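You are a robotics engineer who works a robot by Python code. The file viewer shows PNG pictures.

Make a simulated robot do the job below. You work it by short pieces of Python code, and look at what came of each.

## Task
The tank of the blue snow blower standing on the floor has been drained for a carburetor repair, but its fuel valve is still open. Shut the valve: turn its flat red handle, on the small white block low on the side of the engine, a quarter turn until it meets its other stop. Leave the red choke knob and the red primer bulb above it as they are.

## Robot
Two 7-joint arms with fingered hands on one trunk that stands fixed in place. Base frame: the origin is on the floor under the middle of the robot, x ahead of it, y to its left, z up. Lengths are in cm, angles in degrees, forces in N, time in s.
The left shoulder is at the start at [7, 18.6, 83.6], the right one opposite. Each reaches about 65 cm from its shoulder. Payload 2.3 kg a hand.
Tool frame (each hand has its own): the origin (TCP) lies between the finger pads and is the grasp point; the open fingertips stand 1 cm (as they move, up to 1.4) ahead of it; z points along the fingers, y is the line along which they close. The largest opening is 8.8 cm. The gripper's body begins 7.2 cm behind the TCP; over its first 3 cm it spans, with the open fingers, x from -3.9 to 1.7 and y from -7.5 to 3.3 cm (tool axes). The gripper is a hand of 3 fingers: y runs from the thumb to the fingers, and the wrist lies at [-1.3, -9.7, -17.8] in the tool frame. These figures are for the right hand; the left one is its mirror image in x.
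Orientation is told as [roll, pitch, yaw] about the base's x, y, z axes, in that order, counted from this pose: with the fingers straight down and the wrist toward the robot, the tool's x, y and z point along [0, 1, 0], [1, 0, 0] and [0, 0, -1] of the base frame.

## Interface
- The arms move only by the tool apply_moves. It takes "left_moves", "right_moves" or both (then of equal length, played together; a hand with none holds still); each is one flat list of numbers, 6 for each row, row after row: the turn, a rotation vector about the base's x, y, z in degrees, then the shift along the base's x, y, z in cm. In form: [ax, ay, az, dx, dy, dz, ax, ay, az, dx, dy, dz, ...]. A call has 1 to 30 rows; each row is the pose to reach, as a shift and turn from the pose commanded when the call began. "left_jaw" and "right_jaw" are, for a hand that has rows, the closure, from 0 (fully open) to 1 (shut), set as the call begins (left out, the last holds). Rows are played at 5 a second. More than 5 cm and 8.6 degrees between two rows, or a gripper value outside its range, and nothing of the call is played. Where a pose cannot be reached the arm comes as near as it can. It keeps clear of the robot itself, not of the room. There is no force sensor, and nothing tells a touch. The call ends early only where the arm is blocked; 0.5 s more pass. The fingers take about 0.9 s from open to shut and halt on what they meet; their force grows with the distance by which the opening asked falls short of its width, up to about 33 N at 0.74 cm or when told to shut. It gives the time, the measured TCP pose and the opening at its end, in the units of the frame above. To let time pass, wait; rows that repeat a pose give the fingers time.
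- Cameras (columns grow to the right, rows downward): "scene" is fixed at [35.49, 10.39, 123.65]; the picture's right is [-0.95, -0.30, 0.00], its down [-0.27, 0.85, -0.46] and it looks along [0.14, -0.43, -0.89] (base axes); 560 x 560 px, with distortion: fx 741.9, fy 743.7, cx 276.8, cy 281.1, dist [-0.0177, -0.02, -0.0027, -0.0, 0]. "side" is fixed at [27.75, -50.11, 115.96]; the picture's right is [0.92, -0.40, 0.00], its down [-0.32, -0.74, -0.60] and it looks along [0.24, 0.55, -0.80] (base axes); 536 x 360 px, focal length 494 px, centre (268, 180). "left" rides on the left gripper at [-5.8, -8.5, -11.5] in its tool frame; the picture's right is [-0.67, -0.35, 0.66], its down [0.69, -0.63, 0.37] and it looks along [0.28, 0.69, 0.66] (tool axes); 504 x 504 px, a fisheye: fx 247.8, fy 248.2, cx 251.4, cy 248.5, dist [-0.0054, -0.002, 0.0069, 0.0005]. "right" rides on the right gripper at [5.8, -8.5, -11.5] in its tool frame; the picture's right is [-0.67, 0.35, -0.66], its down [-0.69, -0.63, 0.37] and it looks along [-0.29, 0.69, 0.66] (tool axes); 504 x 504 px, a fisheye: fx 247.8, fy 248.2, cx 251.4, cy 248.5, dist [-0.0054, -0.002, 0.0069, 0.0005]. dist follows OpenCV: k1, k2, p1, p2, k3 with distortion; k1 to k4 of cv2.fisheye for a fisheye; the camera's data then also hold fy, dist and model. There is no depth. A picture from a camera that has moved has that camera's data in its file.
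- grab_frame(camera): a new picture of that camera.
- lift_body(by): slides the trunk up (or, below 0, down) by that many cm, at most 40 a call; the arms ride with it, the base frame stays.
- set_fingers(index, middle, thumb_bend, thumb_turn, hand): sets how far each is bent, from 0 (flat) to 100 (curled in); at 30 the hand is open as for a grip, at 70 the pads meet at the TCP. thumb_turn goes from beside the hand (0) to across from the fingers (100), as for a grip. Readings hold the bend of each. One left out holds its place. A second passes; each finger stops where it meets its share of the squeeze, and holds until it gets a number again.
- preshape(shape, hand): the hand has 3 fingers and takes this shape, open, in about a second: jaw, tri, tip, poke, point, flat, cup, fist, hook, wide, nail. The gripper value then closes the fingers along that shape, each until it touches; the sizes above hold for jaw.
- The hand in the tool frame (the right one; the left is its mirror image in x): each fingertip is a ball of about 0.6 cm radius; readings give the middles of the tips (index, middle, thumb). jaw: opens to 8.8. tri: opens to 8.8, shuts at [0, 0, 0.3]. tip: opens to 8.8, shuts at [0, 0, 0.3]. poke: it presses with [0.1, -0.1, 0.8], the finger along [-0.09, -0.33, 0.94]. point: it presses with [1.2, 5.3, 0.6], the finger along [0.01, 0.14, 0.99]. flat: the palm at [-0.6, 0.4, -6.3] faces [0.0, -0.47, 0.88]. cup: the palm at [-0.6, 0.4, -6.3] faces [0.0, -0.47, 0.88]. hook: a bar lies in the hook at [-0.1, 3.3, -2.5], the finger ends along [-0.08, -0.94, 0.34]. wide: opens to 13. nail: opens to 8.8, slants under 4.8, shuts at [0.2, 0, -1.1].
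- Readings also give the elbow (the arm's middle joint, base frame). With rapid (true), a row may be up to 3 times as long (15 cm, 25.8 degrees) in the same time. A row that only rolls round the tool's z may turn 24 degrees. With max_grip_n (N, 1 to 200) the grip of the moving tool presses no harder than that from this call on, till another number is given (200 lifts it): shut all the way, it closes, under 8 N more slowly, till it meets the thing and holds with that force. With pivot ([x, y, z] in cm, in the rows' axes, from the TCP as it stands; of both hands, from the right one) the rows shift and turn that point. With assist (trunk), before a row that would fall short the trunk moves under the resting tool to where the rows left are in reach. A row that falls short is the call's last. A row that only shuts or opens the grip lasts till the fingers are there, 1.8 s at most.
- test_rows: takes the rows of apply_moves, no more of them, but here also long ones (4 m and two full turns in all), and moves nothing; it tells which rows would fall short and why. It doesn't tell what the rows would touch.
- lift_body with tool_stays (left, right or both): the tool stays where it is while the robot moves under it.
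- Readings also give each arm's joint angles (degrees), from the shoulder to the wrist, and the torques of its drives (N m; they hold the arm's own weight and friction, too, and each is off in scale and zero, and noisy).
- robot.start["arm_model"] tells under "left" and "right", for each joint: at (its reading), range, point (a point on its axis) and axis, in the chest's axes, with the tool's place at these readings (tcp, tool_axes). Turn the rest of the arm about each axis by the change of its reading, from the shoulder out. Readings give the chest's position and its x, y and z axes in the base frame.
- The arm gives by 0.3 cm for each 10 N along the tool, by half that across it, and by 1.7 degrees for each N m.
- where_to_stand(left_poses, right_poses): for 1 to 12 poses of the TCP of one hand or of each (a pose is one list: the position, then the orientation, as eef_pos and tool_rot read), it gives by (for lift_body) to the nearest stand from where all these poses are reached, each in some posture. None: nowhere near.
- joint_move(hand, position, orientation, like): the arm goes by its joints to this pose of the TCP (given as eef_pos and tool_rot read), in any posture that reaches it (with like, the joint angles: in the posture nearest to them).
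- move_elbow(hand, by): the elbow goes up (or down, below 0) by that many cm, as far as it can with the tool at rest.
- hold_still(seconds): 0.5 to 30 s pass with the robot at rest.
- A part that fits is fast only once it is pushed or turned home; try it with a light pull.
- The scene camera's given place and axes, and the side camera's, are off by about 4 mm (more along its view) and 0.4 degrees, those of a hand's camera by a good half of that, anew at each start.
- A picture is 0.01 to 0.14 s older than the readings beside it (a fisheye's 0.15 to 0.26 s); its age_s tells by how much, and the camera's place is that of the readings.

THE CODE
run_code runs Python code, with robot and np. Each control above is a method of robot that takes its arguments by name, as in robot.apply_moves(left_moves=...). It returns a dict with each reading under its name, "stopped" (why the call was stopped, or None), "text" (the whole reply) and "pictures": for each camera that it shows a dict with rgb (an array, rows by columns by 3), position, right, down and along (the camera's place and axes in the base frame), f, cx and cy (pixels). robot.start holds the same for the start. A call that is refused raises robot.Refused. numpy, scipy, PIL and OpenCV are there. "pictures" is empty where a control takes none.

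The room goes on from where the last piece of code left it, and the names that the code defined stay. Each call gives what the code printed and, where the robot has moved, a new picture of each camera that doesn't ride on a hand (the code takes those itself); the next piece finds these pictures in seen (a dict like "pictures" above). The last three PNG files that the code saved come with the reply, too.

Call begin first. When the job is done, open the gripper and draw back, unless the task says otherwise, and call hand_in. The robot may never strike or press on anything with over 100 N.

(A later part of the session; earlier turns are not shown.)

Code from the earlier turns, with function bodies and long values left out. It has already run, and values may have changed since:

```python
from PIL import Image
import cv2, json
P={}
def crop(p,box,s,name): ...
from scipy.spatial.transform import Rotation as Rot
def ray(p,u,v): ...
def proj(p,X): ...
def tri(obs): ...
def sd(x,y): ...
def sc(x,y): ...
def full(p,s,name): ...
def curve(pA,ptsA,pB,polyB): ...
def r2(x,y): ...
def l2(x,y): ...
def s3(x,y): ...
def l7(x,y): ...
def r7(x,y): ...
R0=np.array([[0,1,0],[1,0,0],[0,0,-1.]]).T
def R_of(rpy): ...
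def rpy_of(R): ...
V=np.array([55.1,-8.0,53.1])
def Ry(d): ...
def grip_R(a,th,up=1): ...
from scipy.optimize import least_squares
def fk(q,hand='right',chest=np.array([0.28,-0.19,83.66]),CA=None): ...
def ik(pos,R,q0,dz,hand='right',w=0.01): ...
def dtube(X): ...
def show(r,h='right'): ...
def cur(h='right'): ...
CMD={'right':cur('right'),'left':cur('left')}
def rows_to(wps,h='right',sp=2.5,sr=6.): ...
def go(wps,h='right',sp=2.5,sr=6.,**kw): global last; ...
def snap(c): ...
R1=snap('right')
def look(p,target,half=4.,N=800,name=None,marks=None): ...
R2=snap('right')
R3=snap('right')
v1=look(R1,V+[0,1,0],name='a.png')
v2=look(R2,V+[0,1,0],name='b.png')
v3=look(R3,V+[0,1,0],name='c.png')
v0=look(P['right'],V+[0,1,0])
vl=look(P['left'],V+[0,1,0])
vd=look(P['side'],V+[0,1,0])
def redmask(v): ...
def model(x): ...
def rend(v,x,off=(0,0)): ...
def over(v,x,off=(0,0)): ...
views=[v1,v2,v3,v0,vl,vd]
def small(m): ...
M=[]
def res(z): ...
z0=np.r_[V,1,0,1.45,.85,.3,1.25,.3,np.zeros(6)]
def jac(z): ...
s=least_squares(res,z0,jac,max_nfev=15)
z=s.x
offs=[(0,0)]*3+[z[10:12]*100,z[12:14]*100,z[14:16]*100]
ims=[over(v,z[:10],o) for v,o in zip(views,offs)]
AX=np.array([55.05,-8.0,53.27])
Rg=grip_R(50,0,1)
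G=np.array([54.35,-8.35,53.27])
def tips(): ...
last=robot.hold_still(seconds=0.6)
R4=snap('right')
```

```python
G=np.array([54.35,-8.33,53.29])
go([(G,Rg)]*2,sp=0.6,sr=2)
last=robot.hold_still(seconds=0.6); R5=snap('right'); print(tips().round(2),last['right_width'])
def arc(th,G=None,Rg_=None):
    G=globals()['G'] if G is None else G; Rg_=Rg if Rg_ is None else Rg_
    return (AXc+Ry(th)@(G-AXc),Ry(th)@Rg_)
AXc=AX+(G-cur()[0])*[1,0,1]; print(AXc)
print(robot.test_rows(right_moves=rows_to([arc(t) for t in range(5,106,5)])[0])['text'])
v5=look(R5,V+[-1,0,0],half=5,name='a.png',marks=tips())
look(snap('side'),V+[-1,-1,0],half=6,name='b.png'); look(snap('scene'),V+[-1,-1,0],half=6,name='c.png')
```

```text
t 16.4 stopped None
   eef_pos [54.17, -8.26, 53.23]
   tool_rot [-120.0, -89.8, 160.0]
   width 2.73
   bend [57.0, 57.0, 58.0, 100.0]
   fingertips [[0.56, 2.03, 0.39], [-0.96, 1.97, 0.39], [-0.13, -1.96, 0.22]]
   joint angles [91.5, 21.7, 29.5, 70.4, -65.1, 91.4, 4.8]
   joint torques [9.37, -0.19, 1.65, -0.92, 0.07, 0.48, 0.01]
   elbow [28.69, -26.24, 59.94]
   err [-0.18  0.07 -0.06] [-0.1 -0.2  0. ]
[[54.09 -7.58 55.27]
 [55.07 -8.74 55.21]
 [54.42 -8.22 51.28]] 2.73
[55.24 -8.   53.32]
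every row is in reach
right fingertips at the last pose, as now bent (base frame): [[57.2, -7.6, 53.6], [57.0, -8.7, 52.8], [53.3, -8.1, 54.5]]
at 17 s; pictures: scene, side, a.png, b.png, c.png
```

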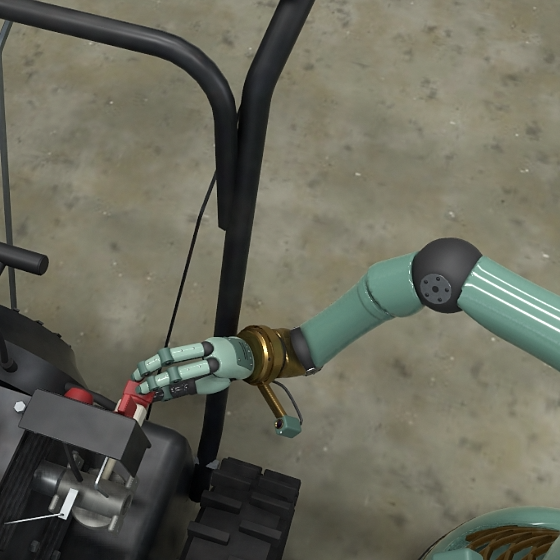

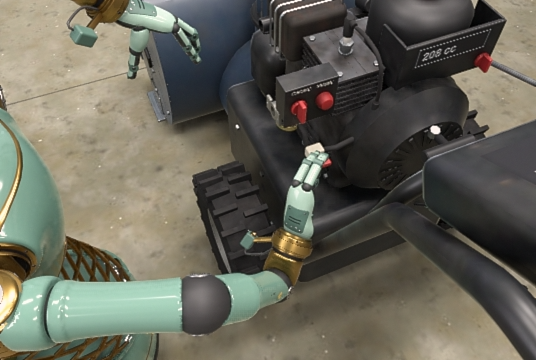

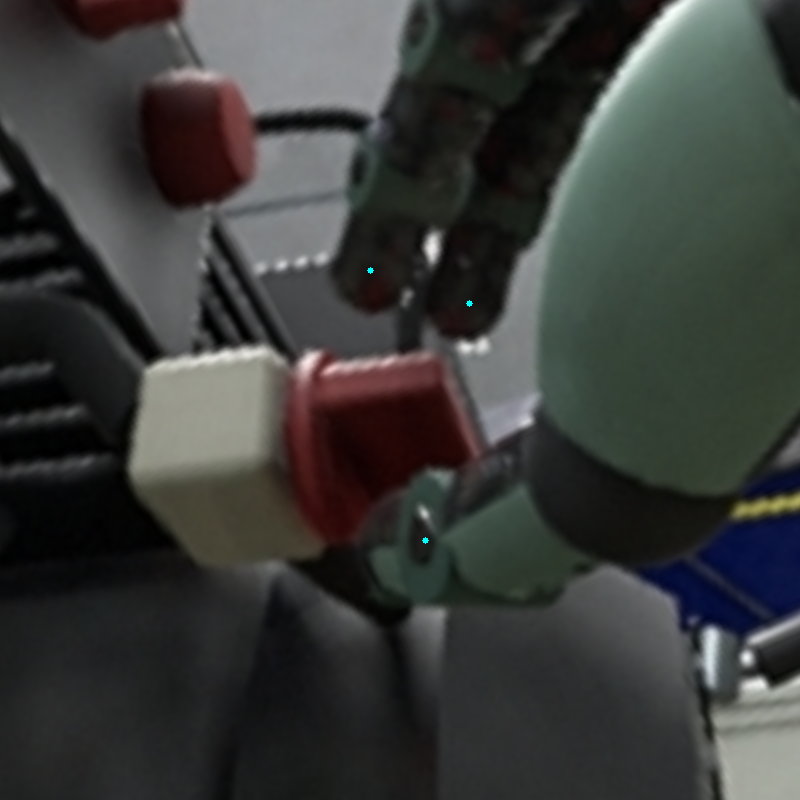

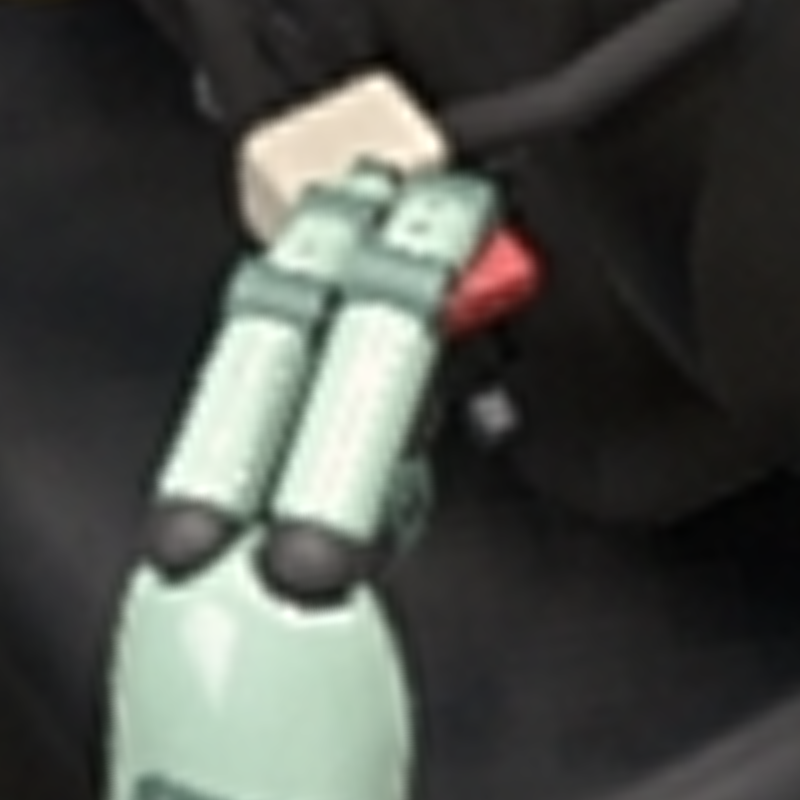

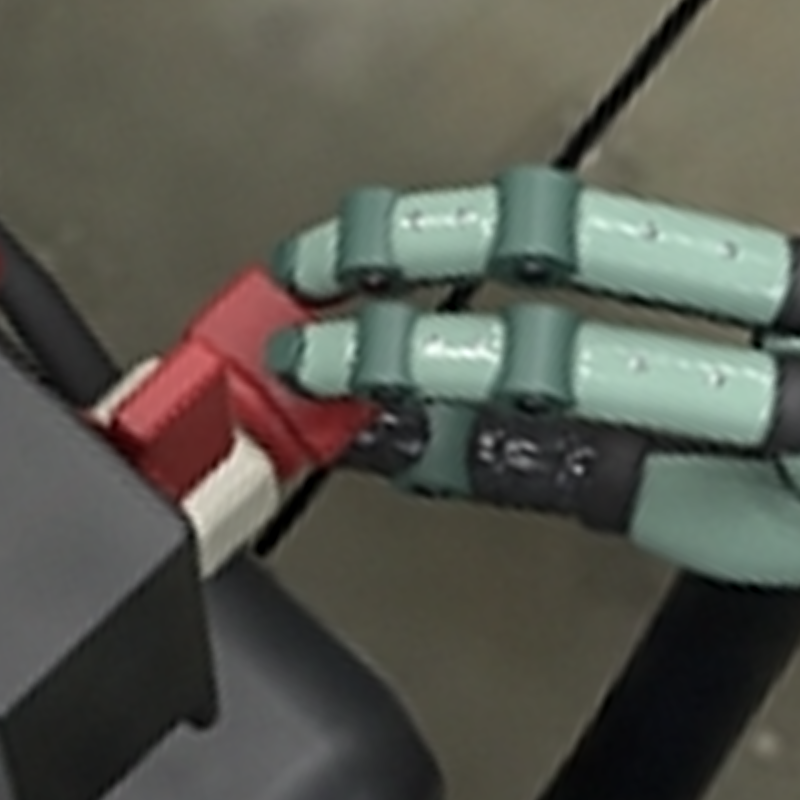

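```python
G=G+[0,0.1,0]
go([(G,Rg)]*2,sp=0.6,sr=2)
go([(G,Rg)]*4,right_jaw=1.0,max_grip_n=15)
last=robot.hold_still(seconds=0.6); R6=snap('right'); print(tips().round(2),last['right_width'])
def pics(half=4):
    global RL
    RL=snap('right')
    a=look(RL,V+[0,0.5,0],half=half,N=600); b=look(snap('side'),V+[0,0,0],half=half+1,N=600); c=look(snap('scene'),V,half=half+1,N=600); d=look(snap('left'),V,half=half+1,N=600)
    Image.fromarray(np.vstack([np.hstack([a['rgb'],b['rgb']]),np.hstack([c['rgb'],d['rgb']])])).save('a.png')
pics()
```

```text
t 17.5 stopped None
   eef_pos [54.29, -8.26, 53.2]
   tool_rot [-122.7, -89.7, 162.7]
   width 2.73
   bend [57.0, 57.0, 58.0, 100.0]
   fingertips [[0.56, 2.03, 0.39], [-0.96, 1.97, 0.39], [-0.13, -1.96, 0.22]]
   joint angles [91.6, 21.5, 29.6, 70.3, -65.0, 91.2, 4.8]
   joint torques [9.95, -0.23, 1.77, -1.13, 0.06, 0.42, 0.01]
   elbow [28.85, -25.64, 60.08]
   err [-0.06 -0.03 -0.09] [-0.1 -0.3 -0. ]
t 19.8 stopped None
   eef_pos [54.16, -8.25, 53.31]
   tool_rot [-156.4, -89.6, -163.4]
   width 0.36
   bend [68.0, 71.0, 66.0, 100.0]
   fingertips [[0.31, 0.82, 0.35], [-0.86, 0.53, 0.25], [-0.08, -0.99, 0.23]]
   joint angles [91.4, 21.5, 29.7, 70.2, -65.0, 91.4, 4.9]
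   joint torques [8.99, -0.18, 1.61, -1.19, 0.31, 0.12, -0.08]
   elbow [28.57, -25.66, 59.95]
   err [-0.19 -0.02  0.02] [ 0.1 -0.4  0.2]
[[54.3  -7.69 54.1 ]
 [54.89 -8.73 53.85]
 [54.44 -8.22 52.31]] 0.36
at 20 s; pictures: scene, side, a.png
```

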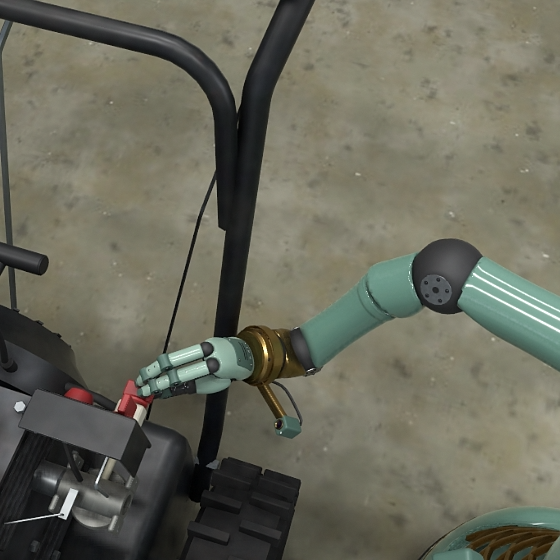

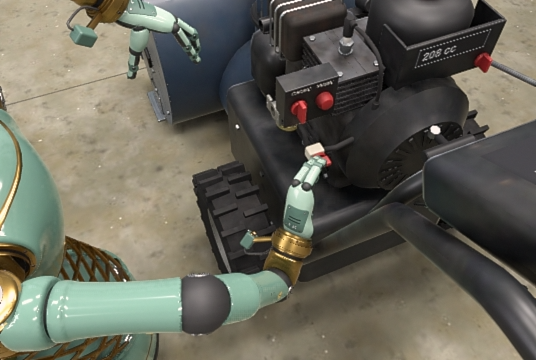

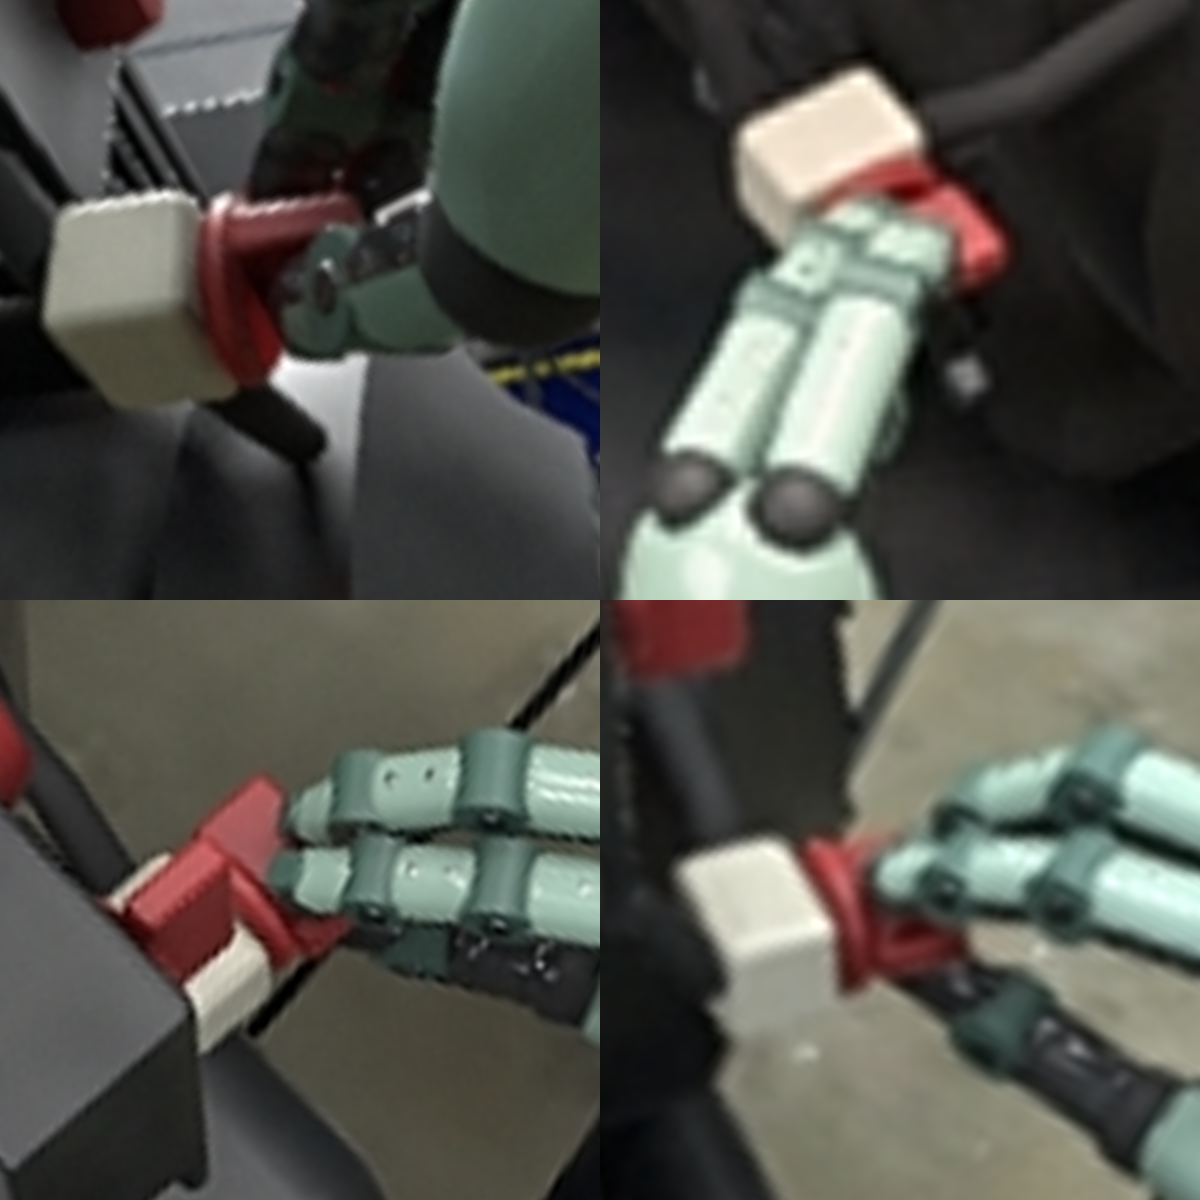

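```python
AXc=np.array([55.18,-8,53.27])
go([arc(t) for t in np.arange(2.5,25.1,2.5)])
last=robot.hold_still(seconds=0.5); print(tips().round(2),last['right_width']); pics()
```

```text
t 22.9 stopped None
   eef_pos [54.26, -8.41, 53.73]
   tool_rot [41.6, -65.7, -1.6]
   width 0.3
   bend [70.0, 70.0, 65.0, 100.0]
   fingertips [[0.47, 0.64, 0.32], [-0.86, 0.53, 0.25], [-0.34, -1.38, 0.32]]
   joint angles [108.0, 29.3, 28.4, 93.9, -55.9, 70.2, 7.5]
   joint torques [8.15, -1.2, 2.31, 0.19, -0.42, -0.32, 0.01]
   elbow [27.12, -28.78, 66.18]
   err [-0.18 -0.18  0.09] [ 0.7 -0.7 -0.1]
[[54.39 -7.66 54.43]
 [55.05 -8.66 54.04]
 [54.05 -8.24 52.41]] 0.34
at 23 s; pictures: scene, side, a.png
```

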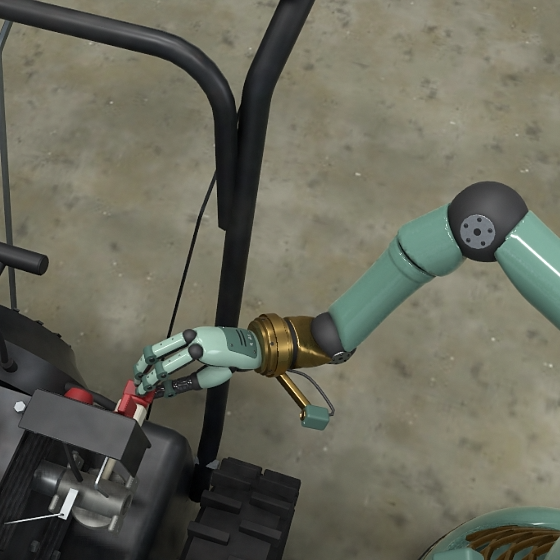

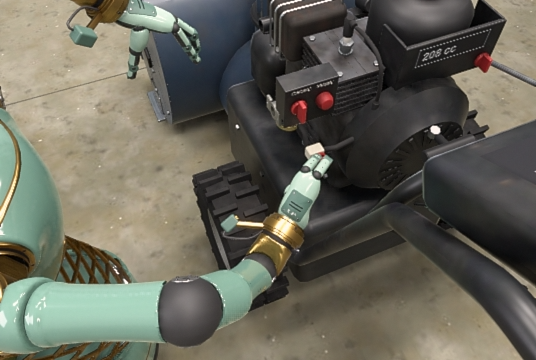

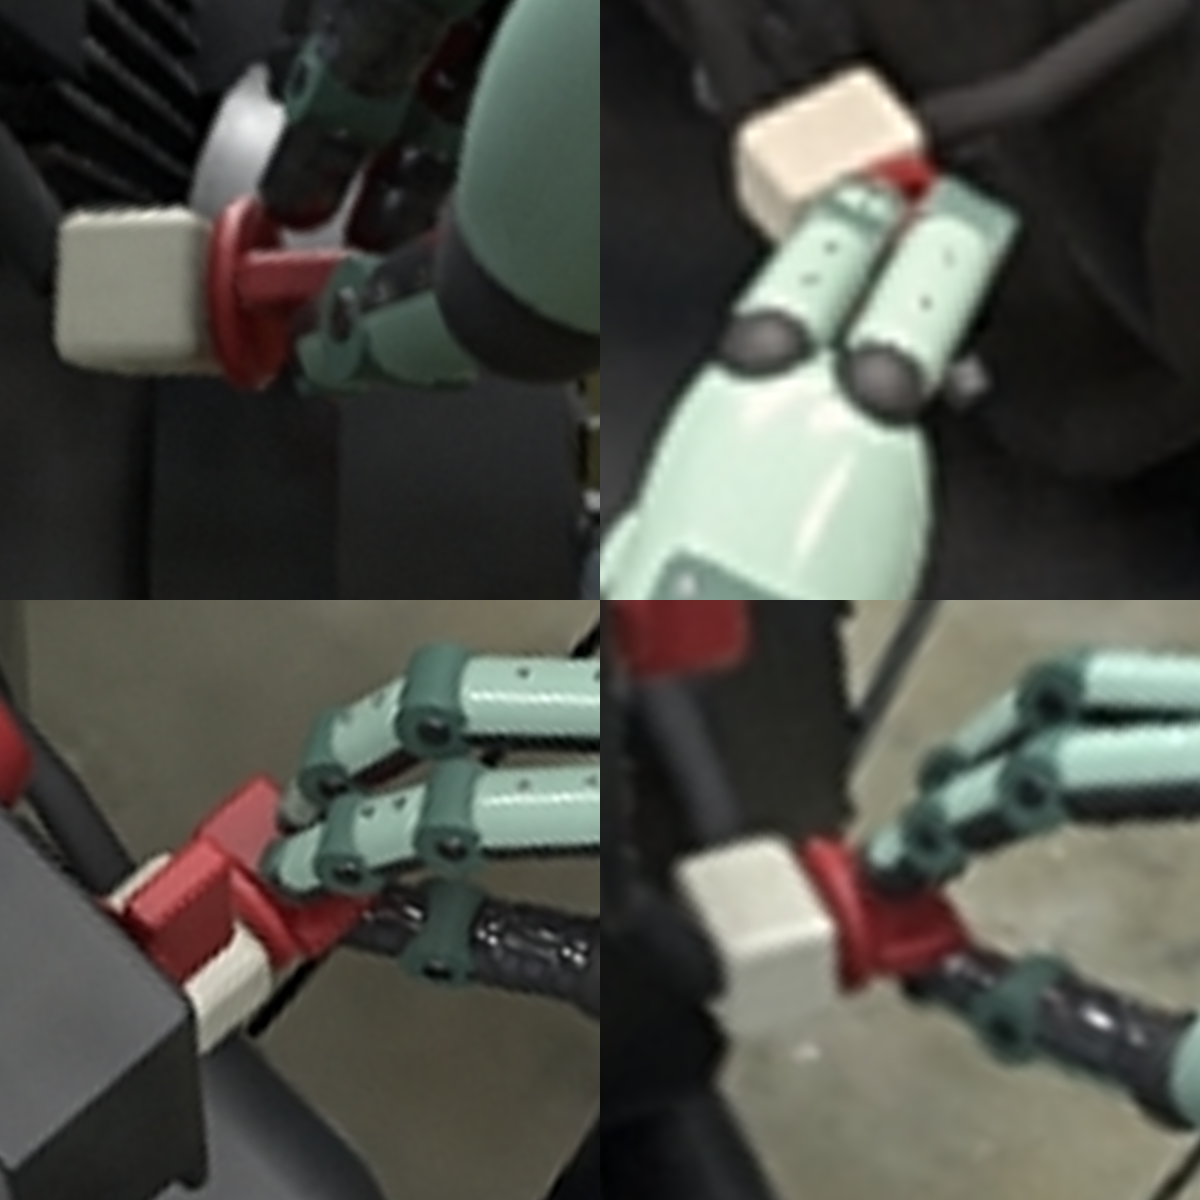

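```python
go([arc(t) for t in np.arange(22.5,-0.1,-2.5)])
print(tips().round(2))
go([(G+[-0.05,0,-d],Rg) for d in np.arange(0.1,0.61,0.1)])
last=robot.hold_still(seconds=0.5); print(tips().round(2),last['right_width']); pics()
```

```text
t 25.7 stopped None
   eef_pos [54.0, -8.19, 53.32]
   tool_rot [148.4, -89.8, -108.5]
   width 0.35
   bend [70.0, 71.0, 65.0, 100.0]
   fingertips [[1.06, 0.39, 0.22], [-0.92, 0.42, 0.27], [-0.16, -1.1, 0.23]]
   joint angles [90.8, 22.2, 30.6, 70.7, -65.8, 91.2, 4.2]
   joint torques [8.14, -0.75, 1.35, -0.81, -0.03, -0.31, -0.11]
   elbow [28.51, -25.74, 59.88]
   err [-0.35  0.04  0.03] [ 0.2 -0.1 -0.1]
[[53.49 -7.24 53.71]
 [54.8  -8.72 53.74]
 [54.28 -8.16 52.22]]
t 27.3 stopped None
   eef_pos [53.93, -8.11, 53.12]
   tool_rot [-158.0, -89.5, -162.4]
   width 0.31
   bend [70.0, 70.0, 68.0, 100.0]
   fingertips [[0.17, 0.58, 0.29], [-0.81, 0.62, 0.3], [-0.26, -0.7, 0.17]]
   joint angles [89.5, 21.5, 30.7, 69.0, -65.7, 91.5, 4.4]
   joint torques [2.0, -0.48, -1.16, -0.05, 0.19, -2.02, -0.12]
   elbow [28.61, -25.88, 59.85]
   err [-0.37  0.12  0.43] [ 0.2 -0.5 -0.4]
[[54.04 -7.8  53.69]
 [54.67 -8.54 53.74]
 [54.23 -8.2  52.41]] 0.32
at 28 s; pictures: scene, side, a.png
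```

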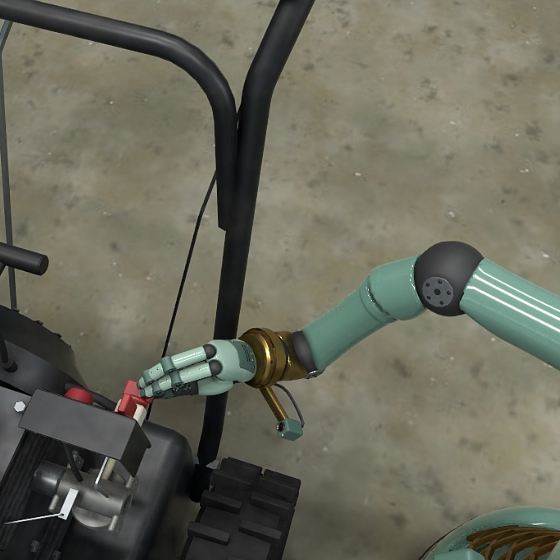

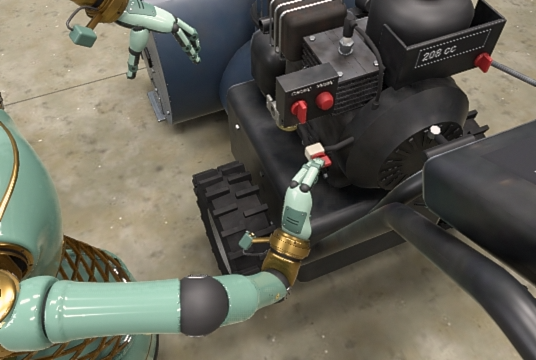

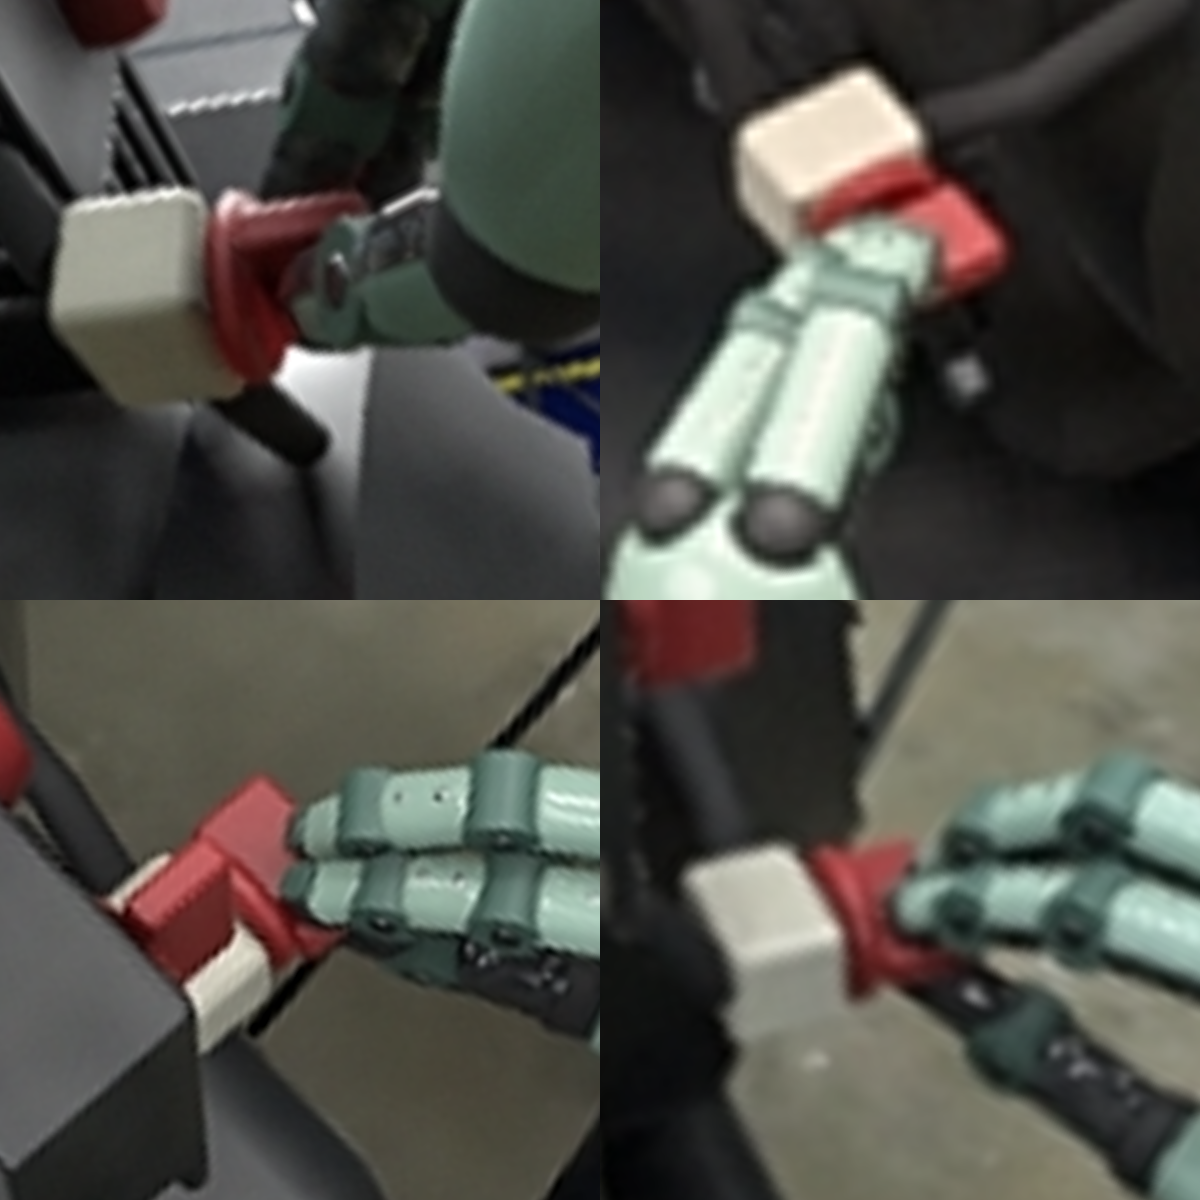

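```python
G=np.array([54.35,-8.2,53.29])
go([(G,Rg)]*4,right_jaw=0.75)
print(tips().round(2))
go([arc(t) for t in (2,4,6,8,8)])
print(tips().round(2))
go([arc(8)]*3,right_jaw=1.0,max_grip_n=28)
print(tips().round(2))
go([arc(t) for t in np.arange(10,30.1,2.5)])
last=robot.hold_still(seconds=0.5); print(tips().round(2),last['right_width']); pics()
```

```text
t 29.1 stopped None
   eef_pos [54.08, -8.13, 53.22]
   tool_rot [21.2, -90.0, 18.5]
   width 2.21
   bend [61.0, 60.0, 60.0, 100.0]
   fingertips [[0.36, 1.67, 0.26], [-0.88, 1.75, 0.36], [-0.13, -1.83, 0.16]]
   joint angles [90.8, 22.0, 30.5, 70.6, -65.6, 91.0, 4.0]
   joint torques [9.54, 0.18, 1.61, -0.95, 0.05, 0.5, 0.03]
   elbow [28.7, -26.1, 59.93]
   err [-0.27  0.07 -0.07] [-0.   0.  -0.3]
[[54.05 -7.69 54.89]
 [54.92 -8.58 54.97]
 [54.29 -8.13 51.39]]
t 30.2 stopped None
   eef_pos [54.16, -8.12, 53.32]
   tool_rot [40.3, -81.9, -0.7]
   width 2.32
   bend [60.0, 60.0, 60.0, 100.0]
   fingertips [[0.46, 1.69, 0.34], [-0.88, 1.75, 0.36], [-0.06, -1.66, 0.22]]
   joint angles [96.8, 24.7, 29.5, 80.2, -62.8, 85.0, 4.3]
   joint torques [9.7, 0.34, 1.86, -0.83, 0.08, 0.42, -0.02]
   elbow [28.08, -27.15, 62.43]
   err [-0.2   0.08 -0.09] [ 0.   0.1 -0.4]
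[[54.37 -7.55 55.  ]
 [55.24 -8.57 54.93]
 [54.13 -8.02 51.65]]
t 31.9 stopped None
   eef_pos [54.17, -8.27, 53.28]
   tool_rot [42.4, -82.2, -2.6]
   width 0.33
   bend [69.0, 71.0, 67.0, 100.0]
   fingertips [[0.84, 0.68, 0.32], [-1.03, 0.56, 0.23], [0.03, -0.96, 0.3]]
   joint angles [96.5, 24.7, 29.6, 80.0, -62.9, 85.4, 4.4]
   joint torques [9.95, -0.4, 2.41, -1.21, 0.33, 0.54, -0.09]
   elbow [28.21, -27.14, 61.85]
   err [-0.19 -0.07 -0.13] [ 0.3 -0.2 -0.2]
[[53.97 -7.42 54.  ]
 [55.07 -8.92 53.72]
 [54.25 -8.05 52.3 ]]
t 34.1 stopped None
   eef_pos [54.12, -8.17, 53.68]
   tool_rot [41.1, -61.0, -0.9]
   width 0.33
   bend [71.0, 70.0, 66.0, 100.0]
   fingertips [[0.56, 0.62, 0.21], [-0.95, 0.66, 0.22], [-0.22, -1.43, 0.35]]
   joint angles [111.7, 29.5, 26.9, 96.6, -53.6, 65.8, 9.7]
   joint torques [10.52, 0.24, 2.38, -1.69, 0.46, 0.27, -0.01]
   elbow [26.83, -29.03, 67.4]
   err [-0.35  0.03 -0.02] [ 0.5 -1.   0.1]
[[54.25 -7.61 54.32]
 [55.12 -8.76 53.87]
 [53.78 -8.1  52.23]] 0.33
at 35 s; pictures: scene, side, a.png
```

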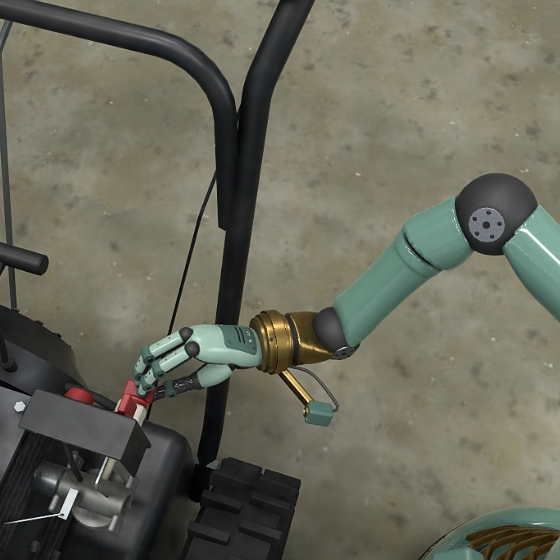

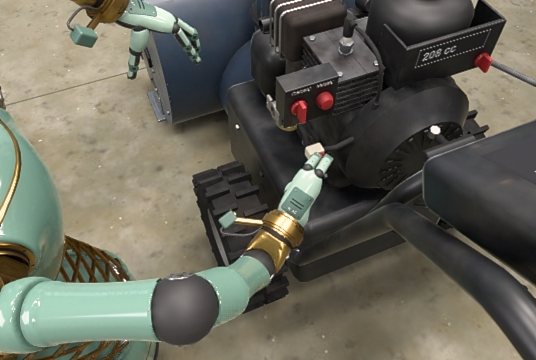

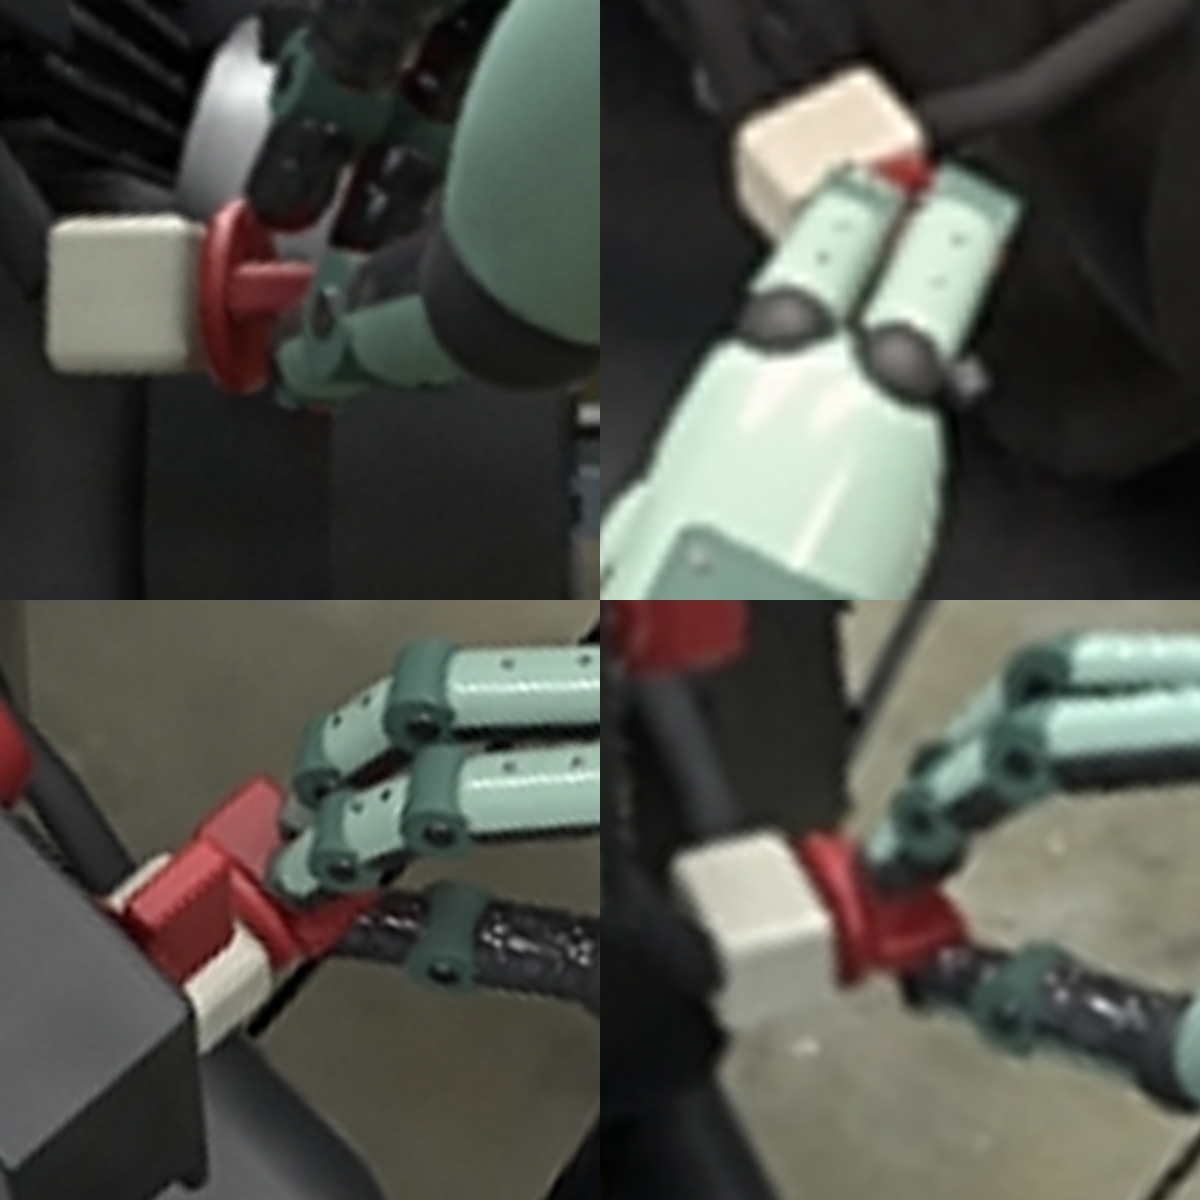

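```python
go([arc(30)]*3,right_jaw=0.6)
p,R=CMD['right']
go([(p-6*R[:,2],R)],sp=1.5)
last=robot.preshape(shape='poke',hand='right'); show(last)
def Rz(d): return Rot.from_rotvec([0,0,d],degrees=True).as_matrix()
Rp=Rz(25)@Ry(-58)@R0
print('finger dir',Rp@[-0.09,-0.33,0.94],'wrist',Rp@[-1.3,-9.7,-17.8],'cam',Rp@[5.8,-8.5,-11.5])
tc=np.array(last['right_fingertips'][0])
print(robot.test_rows(right_moves=rows_to([(np.array([51,-9.5,57.5])-Rp@tc,Rp),(np.array([54,-8,55])-Rp@tc,Rp),(np.array([54,-8,52.5])-Rp@tc,Rp),(np.array([55.5,-8,52])-Rp@tc,Rp)])[0])['text'])
pics()
```

```text
t 36.4 stopped None
   eef_pos [54.19, -8.18, 53.7]
   tool_rot [39.8, -60.0, 0.1]
   width 3.55
   bend [54.0, 54.0, 54.0, 100.0]
   fingertips [[0.47, 2.36, 0.3], [-0.88, 2.35, 0.31], [0.04, -2.56, 0.29]]
   joint angles [112.6, 29.4, 26.7, 96.9, -52.8, 64.4, 9.6]
   joint torques [8.79, -0.32, 2.1, -0.97, -0.07, 0.59, 0.03]
   elbow [26.51, -28.86, 67.78]
   err [-0.28  0.02 -0.  ] [-0.1 -0.  -0.1]
t 37.8 stopped None
   eef_pos [50.39, -12.09, 55.97]
   tool_rot [39.7, -60.0, 0.2]
   width 3.55
   bend [54.0, 54.0, 54.0, 100.0]
   fingertips [[0.47, 2.36, 0.3], [-0.88, 2.35, 0.31], [0.04, -2.56, 0.29]]
   joint angles [123.9, 41.6, 20.1, 110.9, -59.3, 63.2, 7.8]
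   joint torques [8.27, -0.59, 1.98, -0.53, -0.15, 0.66, -0.01]
   elbow [22.81, -33.06, 69.77]
   err [-0.1  -0.03 -0.03] [-0.1 -0.  -0.1]
t 39.4 stopped None
   eef_pos [50.39, -12.08, 55.97]
   tool_rot [39.8, -59.9, 0.0]
   width 0.02
   bend [70.0, 90.0, 100.0, 92.0]
   fingertips [[0.13, 0.33, 0.28], [-0.79, -0.31, -3.55], [1.07, 0.15, -3.09]]
   joint angles [123.9, 41.6, 20.2, 110.9, -59.3, 63.2, 7.8]
   joint torques [7.58, -0.67, 2.16, -0.75, -0.06, 0.51, 0.0]
   elbow [22.81, -33.06, 69.77]
finger dir [ 0.6020236   0.1814242  -0.77797998] wrist [-17.79016299  -9.73008054   1.20649637] cam [-15.37229536  -0.76862712  -1.11433728]
every row is in reach
right fingertips at the last pose, as now bent (base frame): [[55.4, -7.9, 51.9], [52.5, -10.2, 53.4], [52.3, -8.3, 53.6]]
at 39 s; pictures: scene, side, a.png
```

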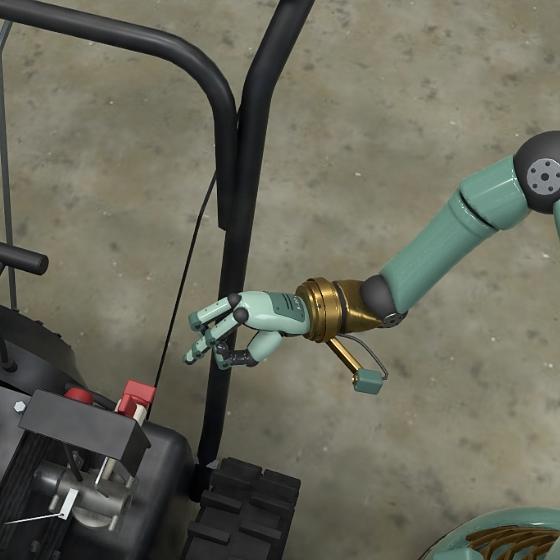

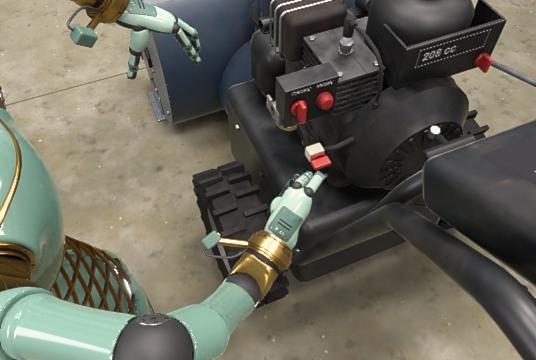

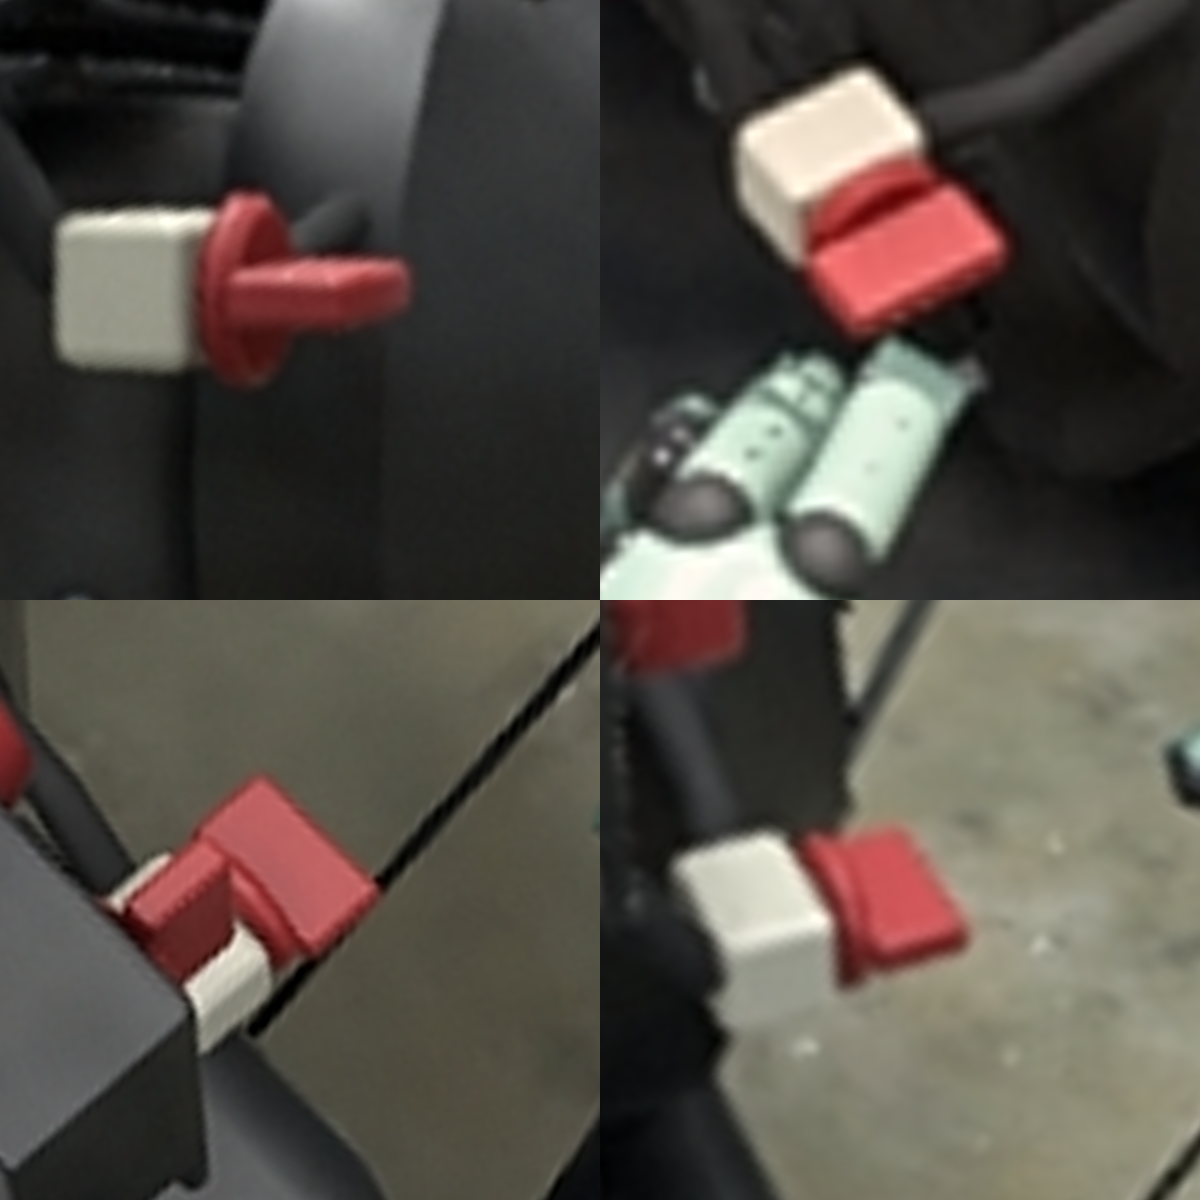

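```python
def tipgo(pts,**kw): return go([(np.array(p,float)-Rp@tc,Rp) for p in pts],**kw)
tipgo([[51.5,-10,57]],sp=1.5,sr=4)
tipgo([[54.1,-8.05,55.6],[54.1,-8.05,55.0],[54.1,-8.05,54.7]],sp=0.8)
last=robot.hold_still(seconds=0.5); print(tips().round(2)); pics()
def tq(n=4):
    global last
    T=[]
    for i in range(n):
        T.append(robot.grab_frame(camera='side').get('right_joint torques',last['right_joint torques']))
    return np.array(T)
print(tq())
def jac_arm(q,pt):
    ch=np.array(last['chest position']); p0,R0_,_=fk(q,'right',ch); loc=R0_.T@(pt-p0); J=[]
    for i in range(7):
        qq=np.array(q,float); qq[i]+=.1; p,R,_=fk(qq,'right',ch); J.append((p+R@loc-pt)/np.radians(.1)/100)
    return np.array(J)
T0=np.mean([last['right_joint torques']]+list(tq()),0)
def force():
    J=jac_arm(last['right_joint angles'],tips()[0]); w=np.array([1,1,1,1,3,3,3.])
    return np.linalg.lstsq(J*w[:,None],(np.array(last['right_joint torques'])-T0)*w,rcond=None)[0].round(1)
```

```text
t 41.1 stopped None
   eef_pos [51.17, -10.12, 56.85]
   tool_rot [-0.3, -58.1, 25.0]
   width 0.02
   bend [71.0, 93.0, 100.0, 100.0]
   fingertips [[0.26, -0.27, 0.17], [-0.78, -0.3, -4.02], [0.45, -0.31, -3.39]]
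   joint angles [134.4, 29.6, 18.6, 119.2, -34.1, 62.2, -18.9]
   joint torques [7.04, -0.28, 1.88, -1.26, -0.21, 0.56, 0.05]
   elbow [22.96, -29.3, 74.24]
   err [-0.01  0.17 -0.02] [-0.1 -0.2 -0.3]
t 43.0 stopped None
   eef_pos [53.54, -8.21, 54.5]
   tool_rot [-0.2, -58.0, 24.9]
   width 0.02
   bend [72.0, 93.0, 100.0, 100.0]
   fingertips [[0.3, -0.31, 0.1], [-0.78, -0.3, -4.02], [0.45, -0.31, -3.39]]
   joint angles [125.2, 23.8, 22.5, 109.6, -32.4, 63.1, -17.7]
   joint torques [8.95, -0.6, 1.88, -0.98, -0.07, 0.51, -0.01]
   elbow [25.71, -26.72, 72.16]
   err [-0.24  0.13 -0.07] [-0.1 -0.  -0.3]
[[ 53.34  -7.96  54.19]
 [ 50.62 -10.39  56.39]
 [ 50.59  -9.05  56.04]]
[[ 8.4  -0.2   1.77 -1.17 -0.13  0.56  0.03]
 [ 8.4  -0.2   1.77 -1.17 -0.13  0.56  0.03]
 [ 8.4  -0.2   1.77 -1.17 -0.13  0.56  0.03]
 [ 8.4  -0.2   1.77 -1.17 -0.13  0.56  0.03]]
at 44 s; pictures: scene, side, a.png
```

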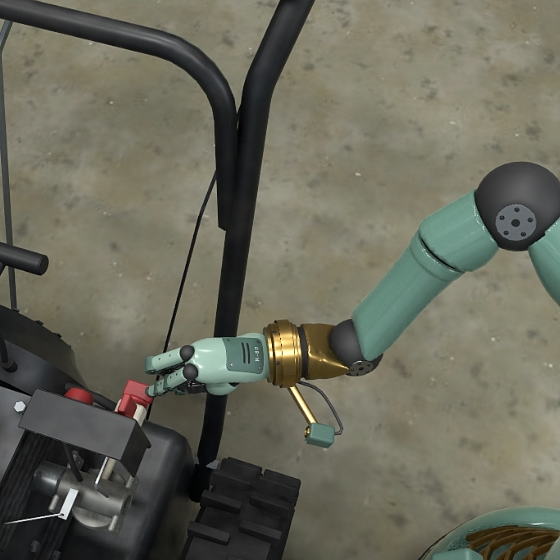

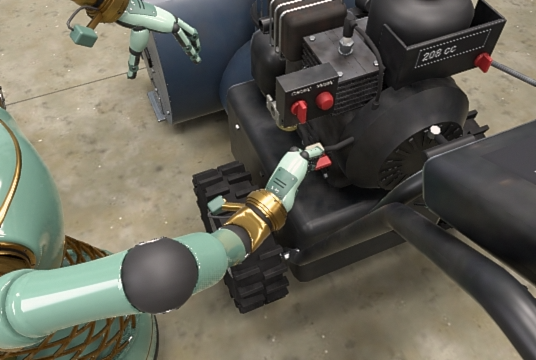

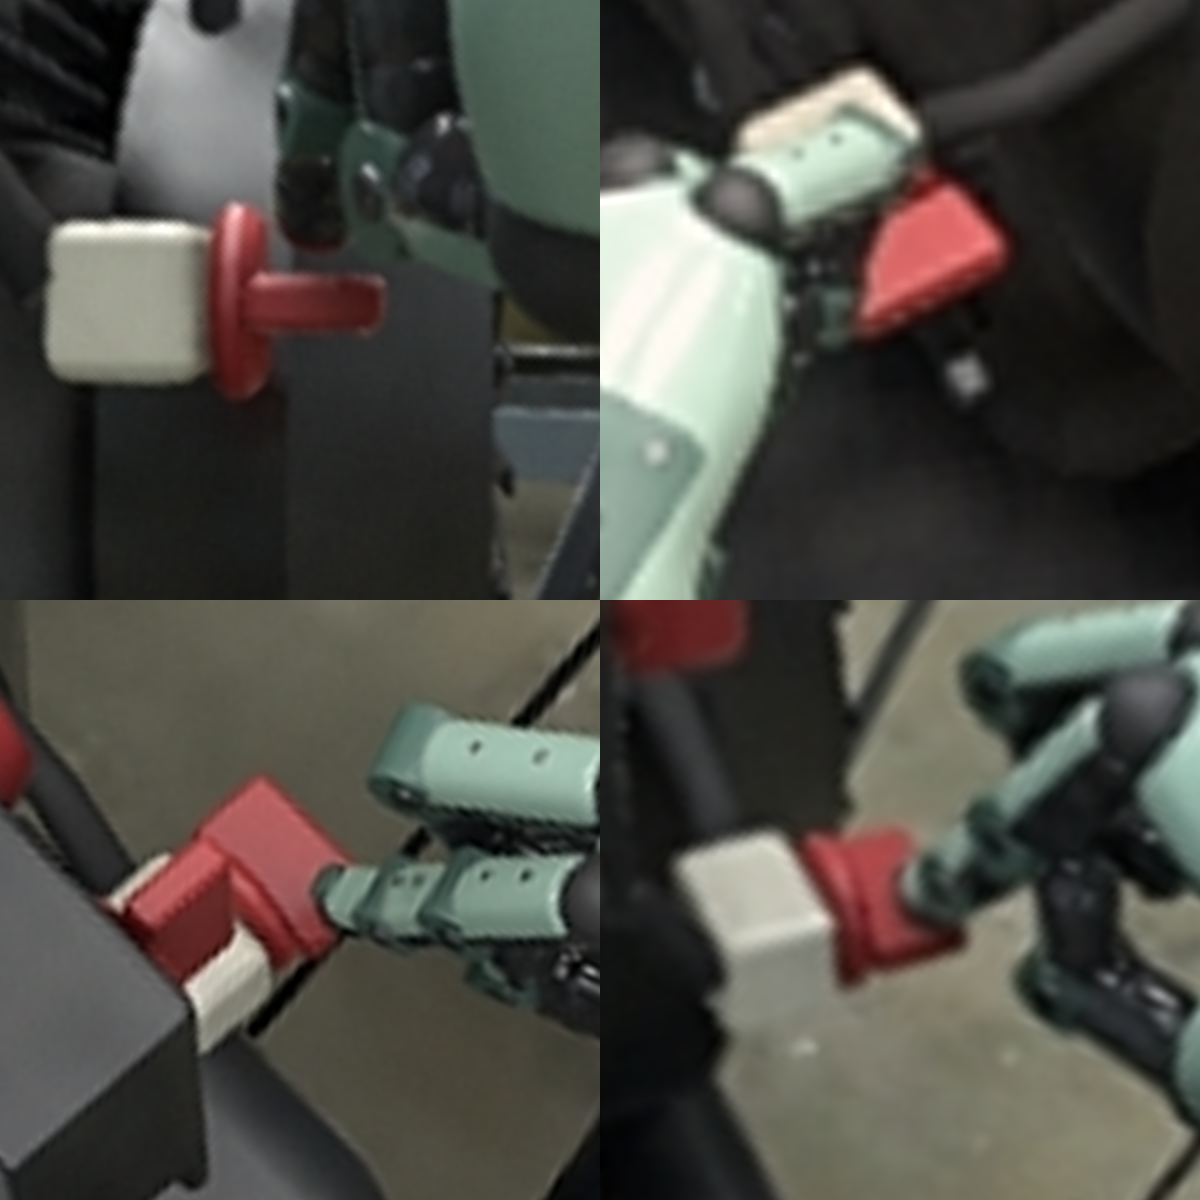

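```python
tc=np.array(last['right_fingertips'][0]); print(tc)
def step(p,n=2):
    global last
    rows,poses=rows_to([(np.array(p,float)-Rp@tc,Rp)]*n,sp=0.3)
    last=robot.apply_moves(right_moves=rows); CMD['right']=poses[-1]
    F=force(); print(np.round(p,2),'tip',tips()[0].round(2),'loc',last['right_fingertips'][0],'F',F,last['stopped'])
    return F
step([54.2,-8.1,54.4])
for zc in [54.1,53.8,53.5,53.25,53.0,52.8]:
    F=step([54.2,-8.1,zc])
    if np.linalg.norm(F)>22: break
pics()
```

```text
[ 0.3  -0.31  0.1 ]
[54.2 -8.1 54.4] tip [54.01 -7.92 54.3 ] loc [0.3, -0.31, 0.1] F [ 1.1  0.6 -0.2] None
[54.2 -8.1 54.1] tip [54.07 -8.08 54.07] loc [0.3, -0.31, 0.1] F [ 1.4  0.8 -0.3] None
[54.2 -8.1 53.8] tip [54.18 -8.03 53.77] loc [0.29, -0.28, 0.19] F [ 1.2  0.1 -1.4] None
[54.2 -8.1 53.5] tip [54.42 -7.8  53.64] loc [0.24, 0.14, 0.31] F [ 1.3 -0.1 -3. ] None
[54.2  -8.1  53.25] tip [54.43 -7.9  53.7 ] loc [0.15, 0.23, 0.28] F [ 2.5  1.4 -3.9] None
[54.2 -8.1 53. ] tip [54.61 -7.83 53.59] loc [0.04, 0.47, 0.42] F [ 1.   0.4 -5.8] None
[54.2 -8.1 52.8] tip [54.35 -7.87 53.58] loc [0.12, 0.29, 0.25] F [  3.4   1.  -12. ] None
at 49 s; pictures: scene, side, a.png
```

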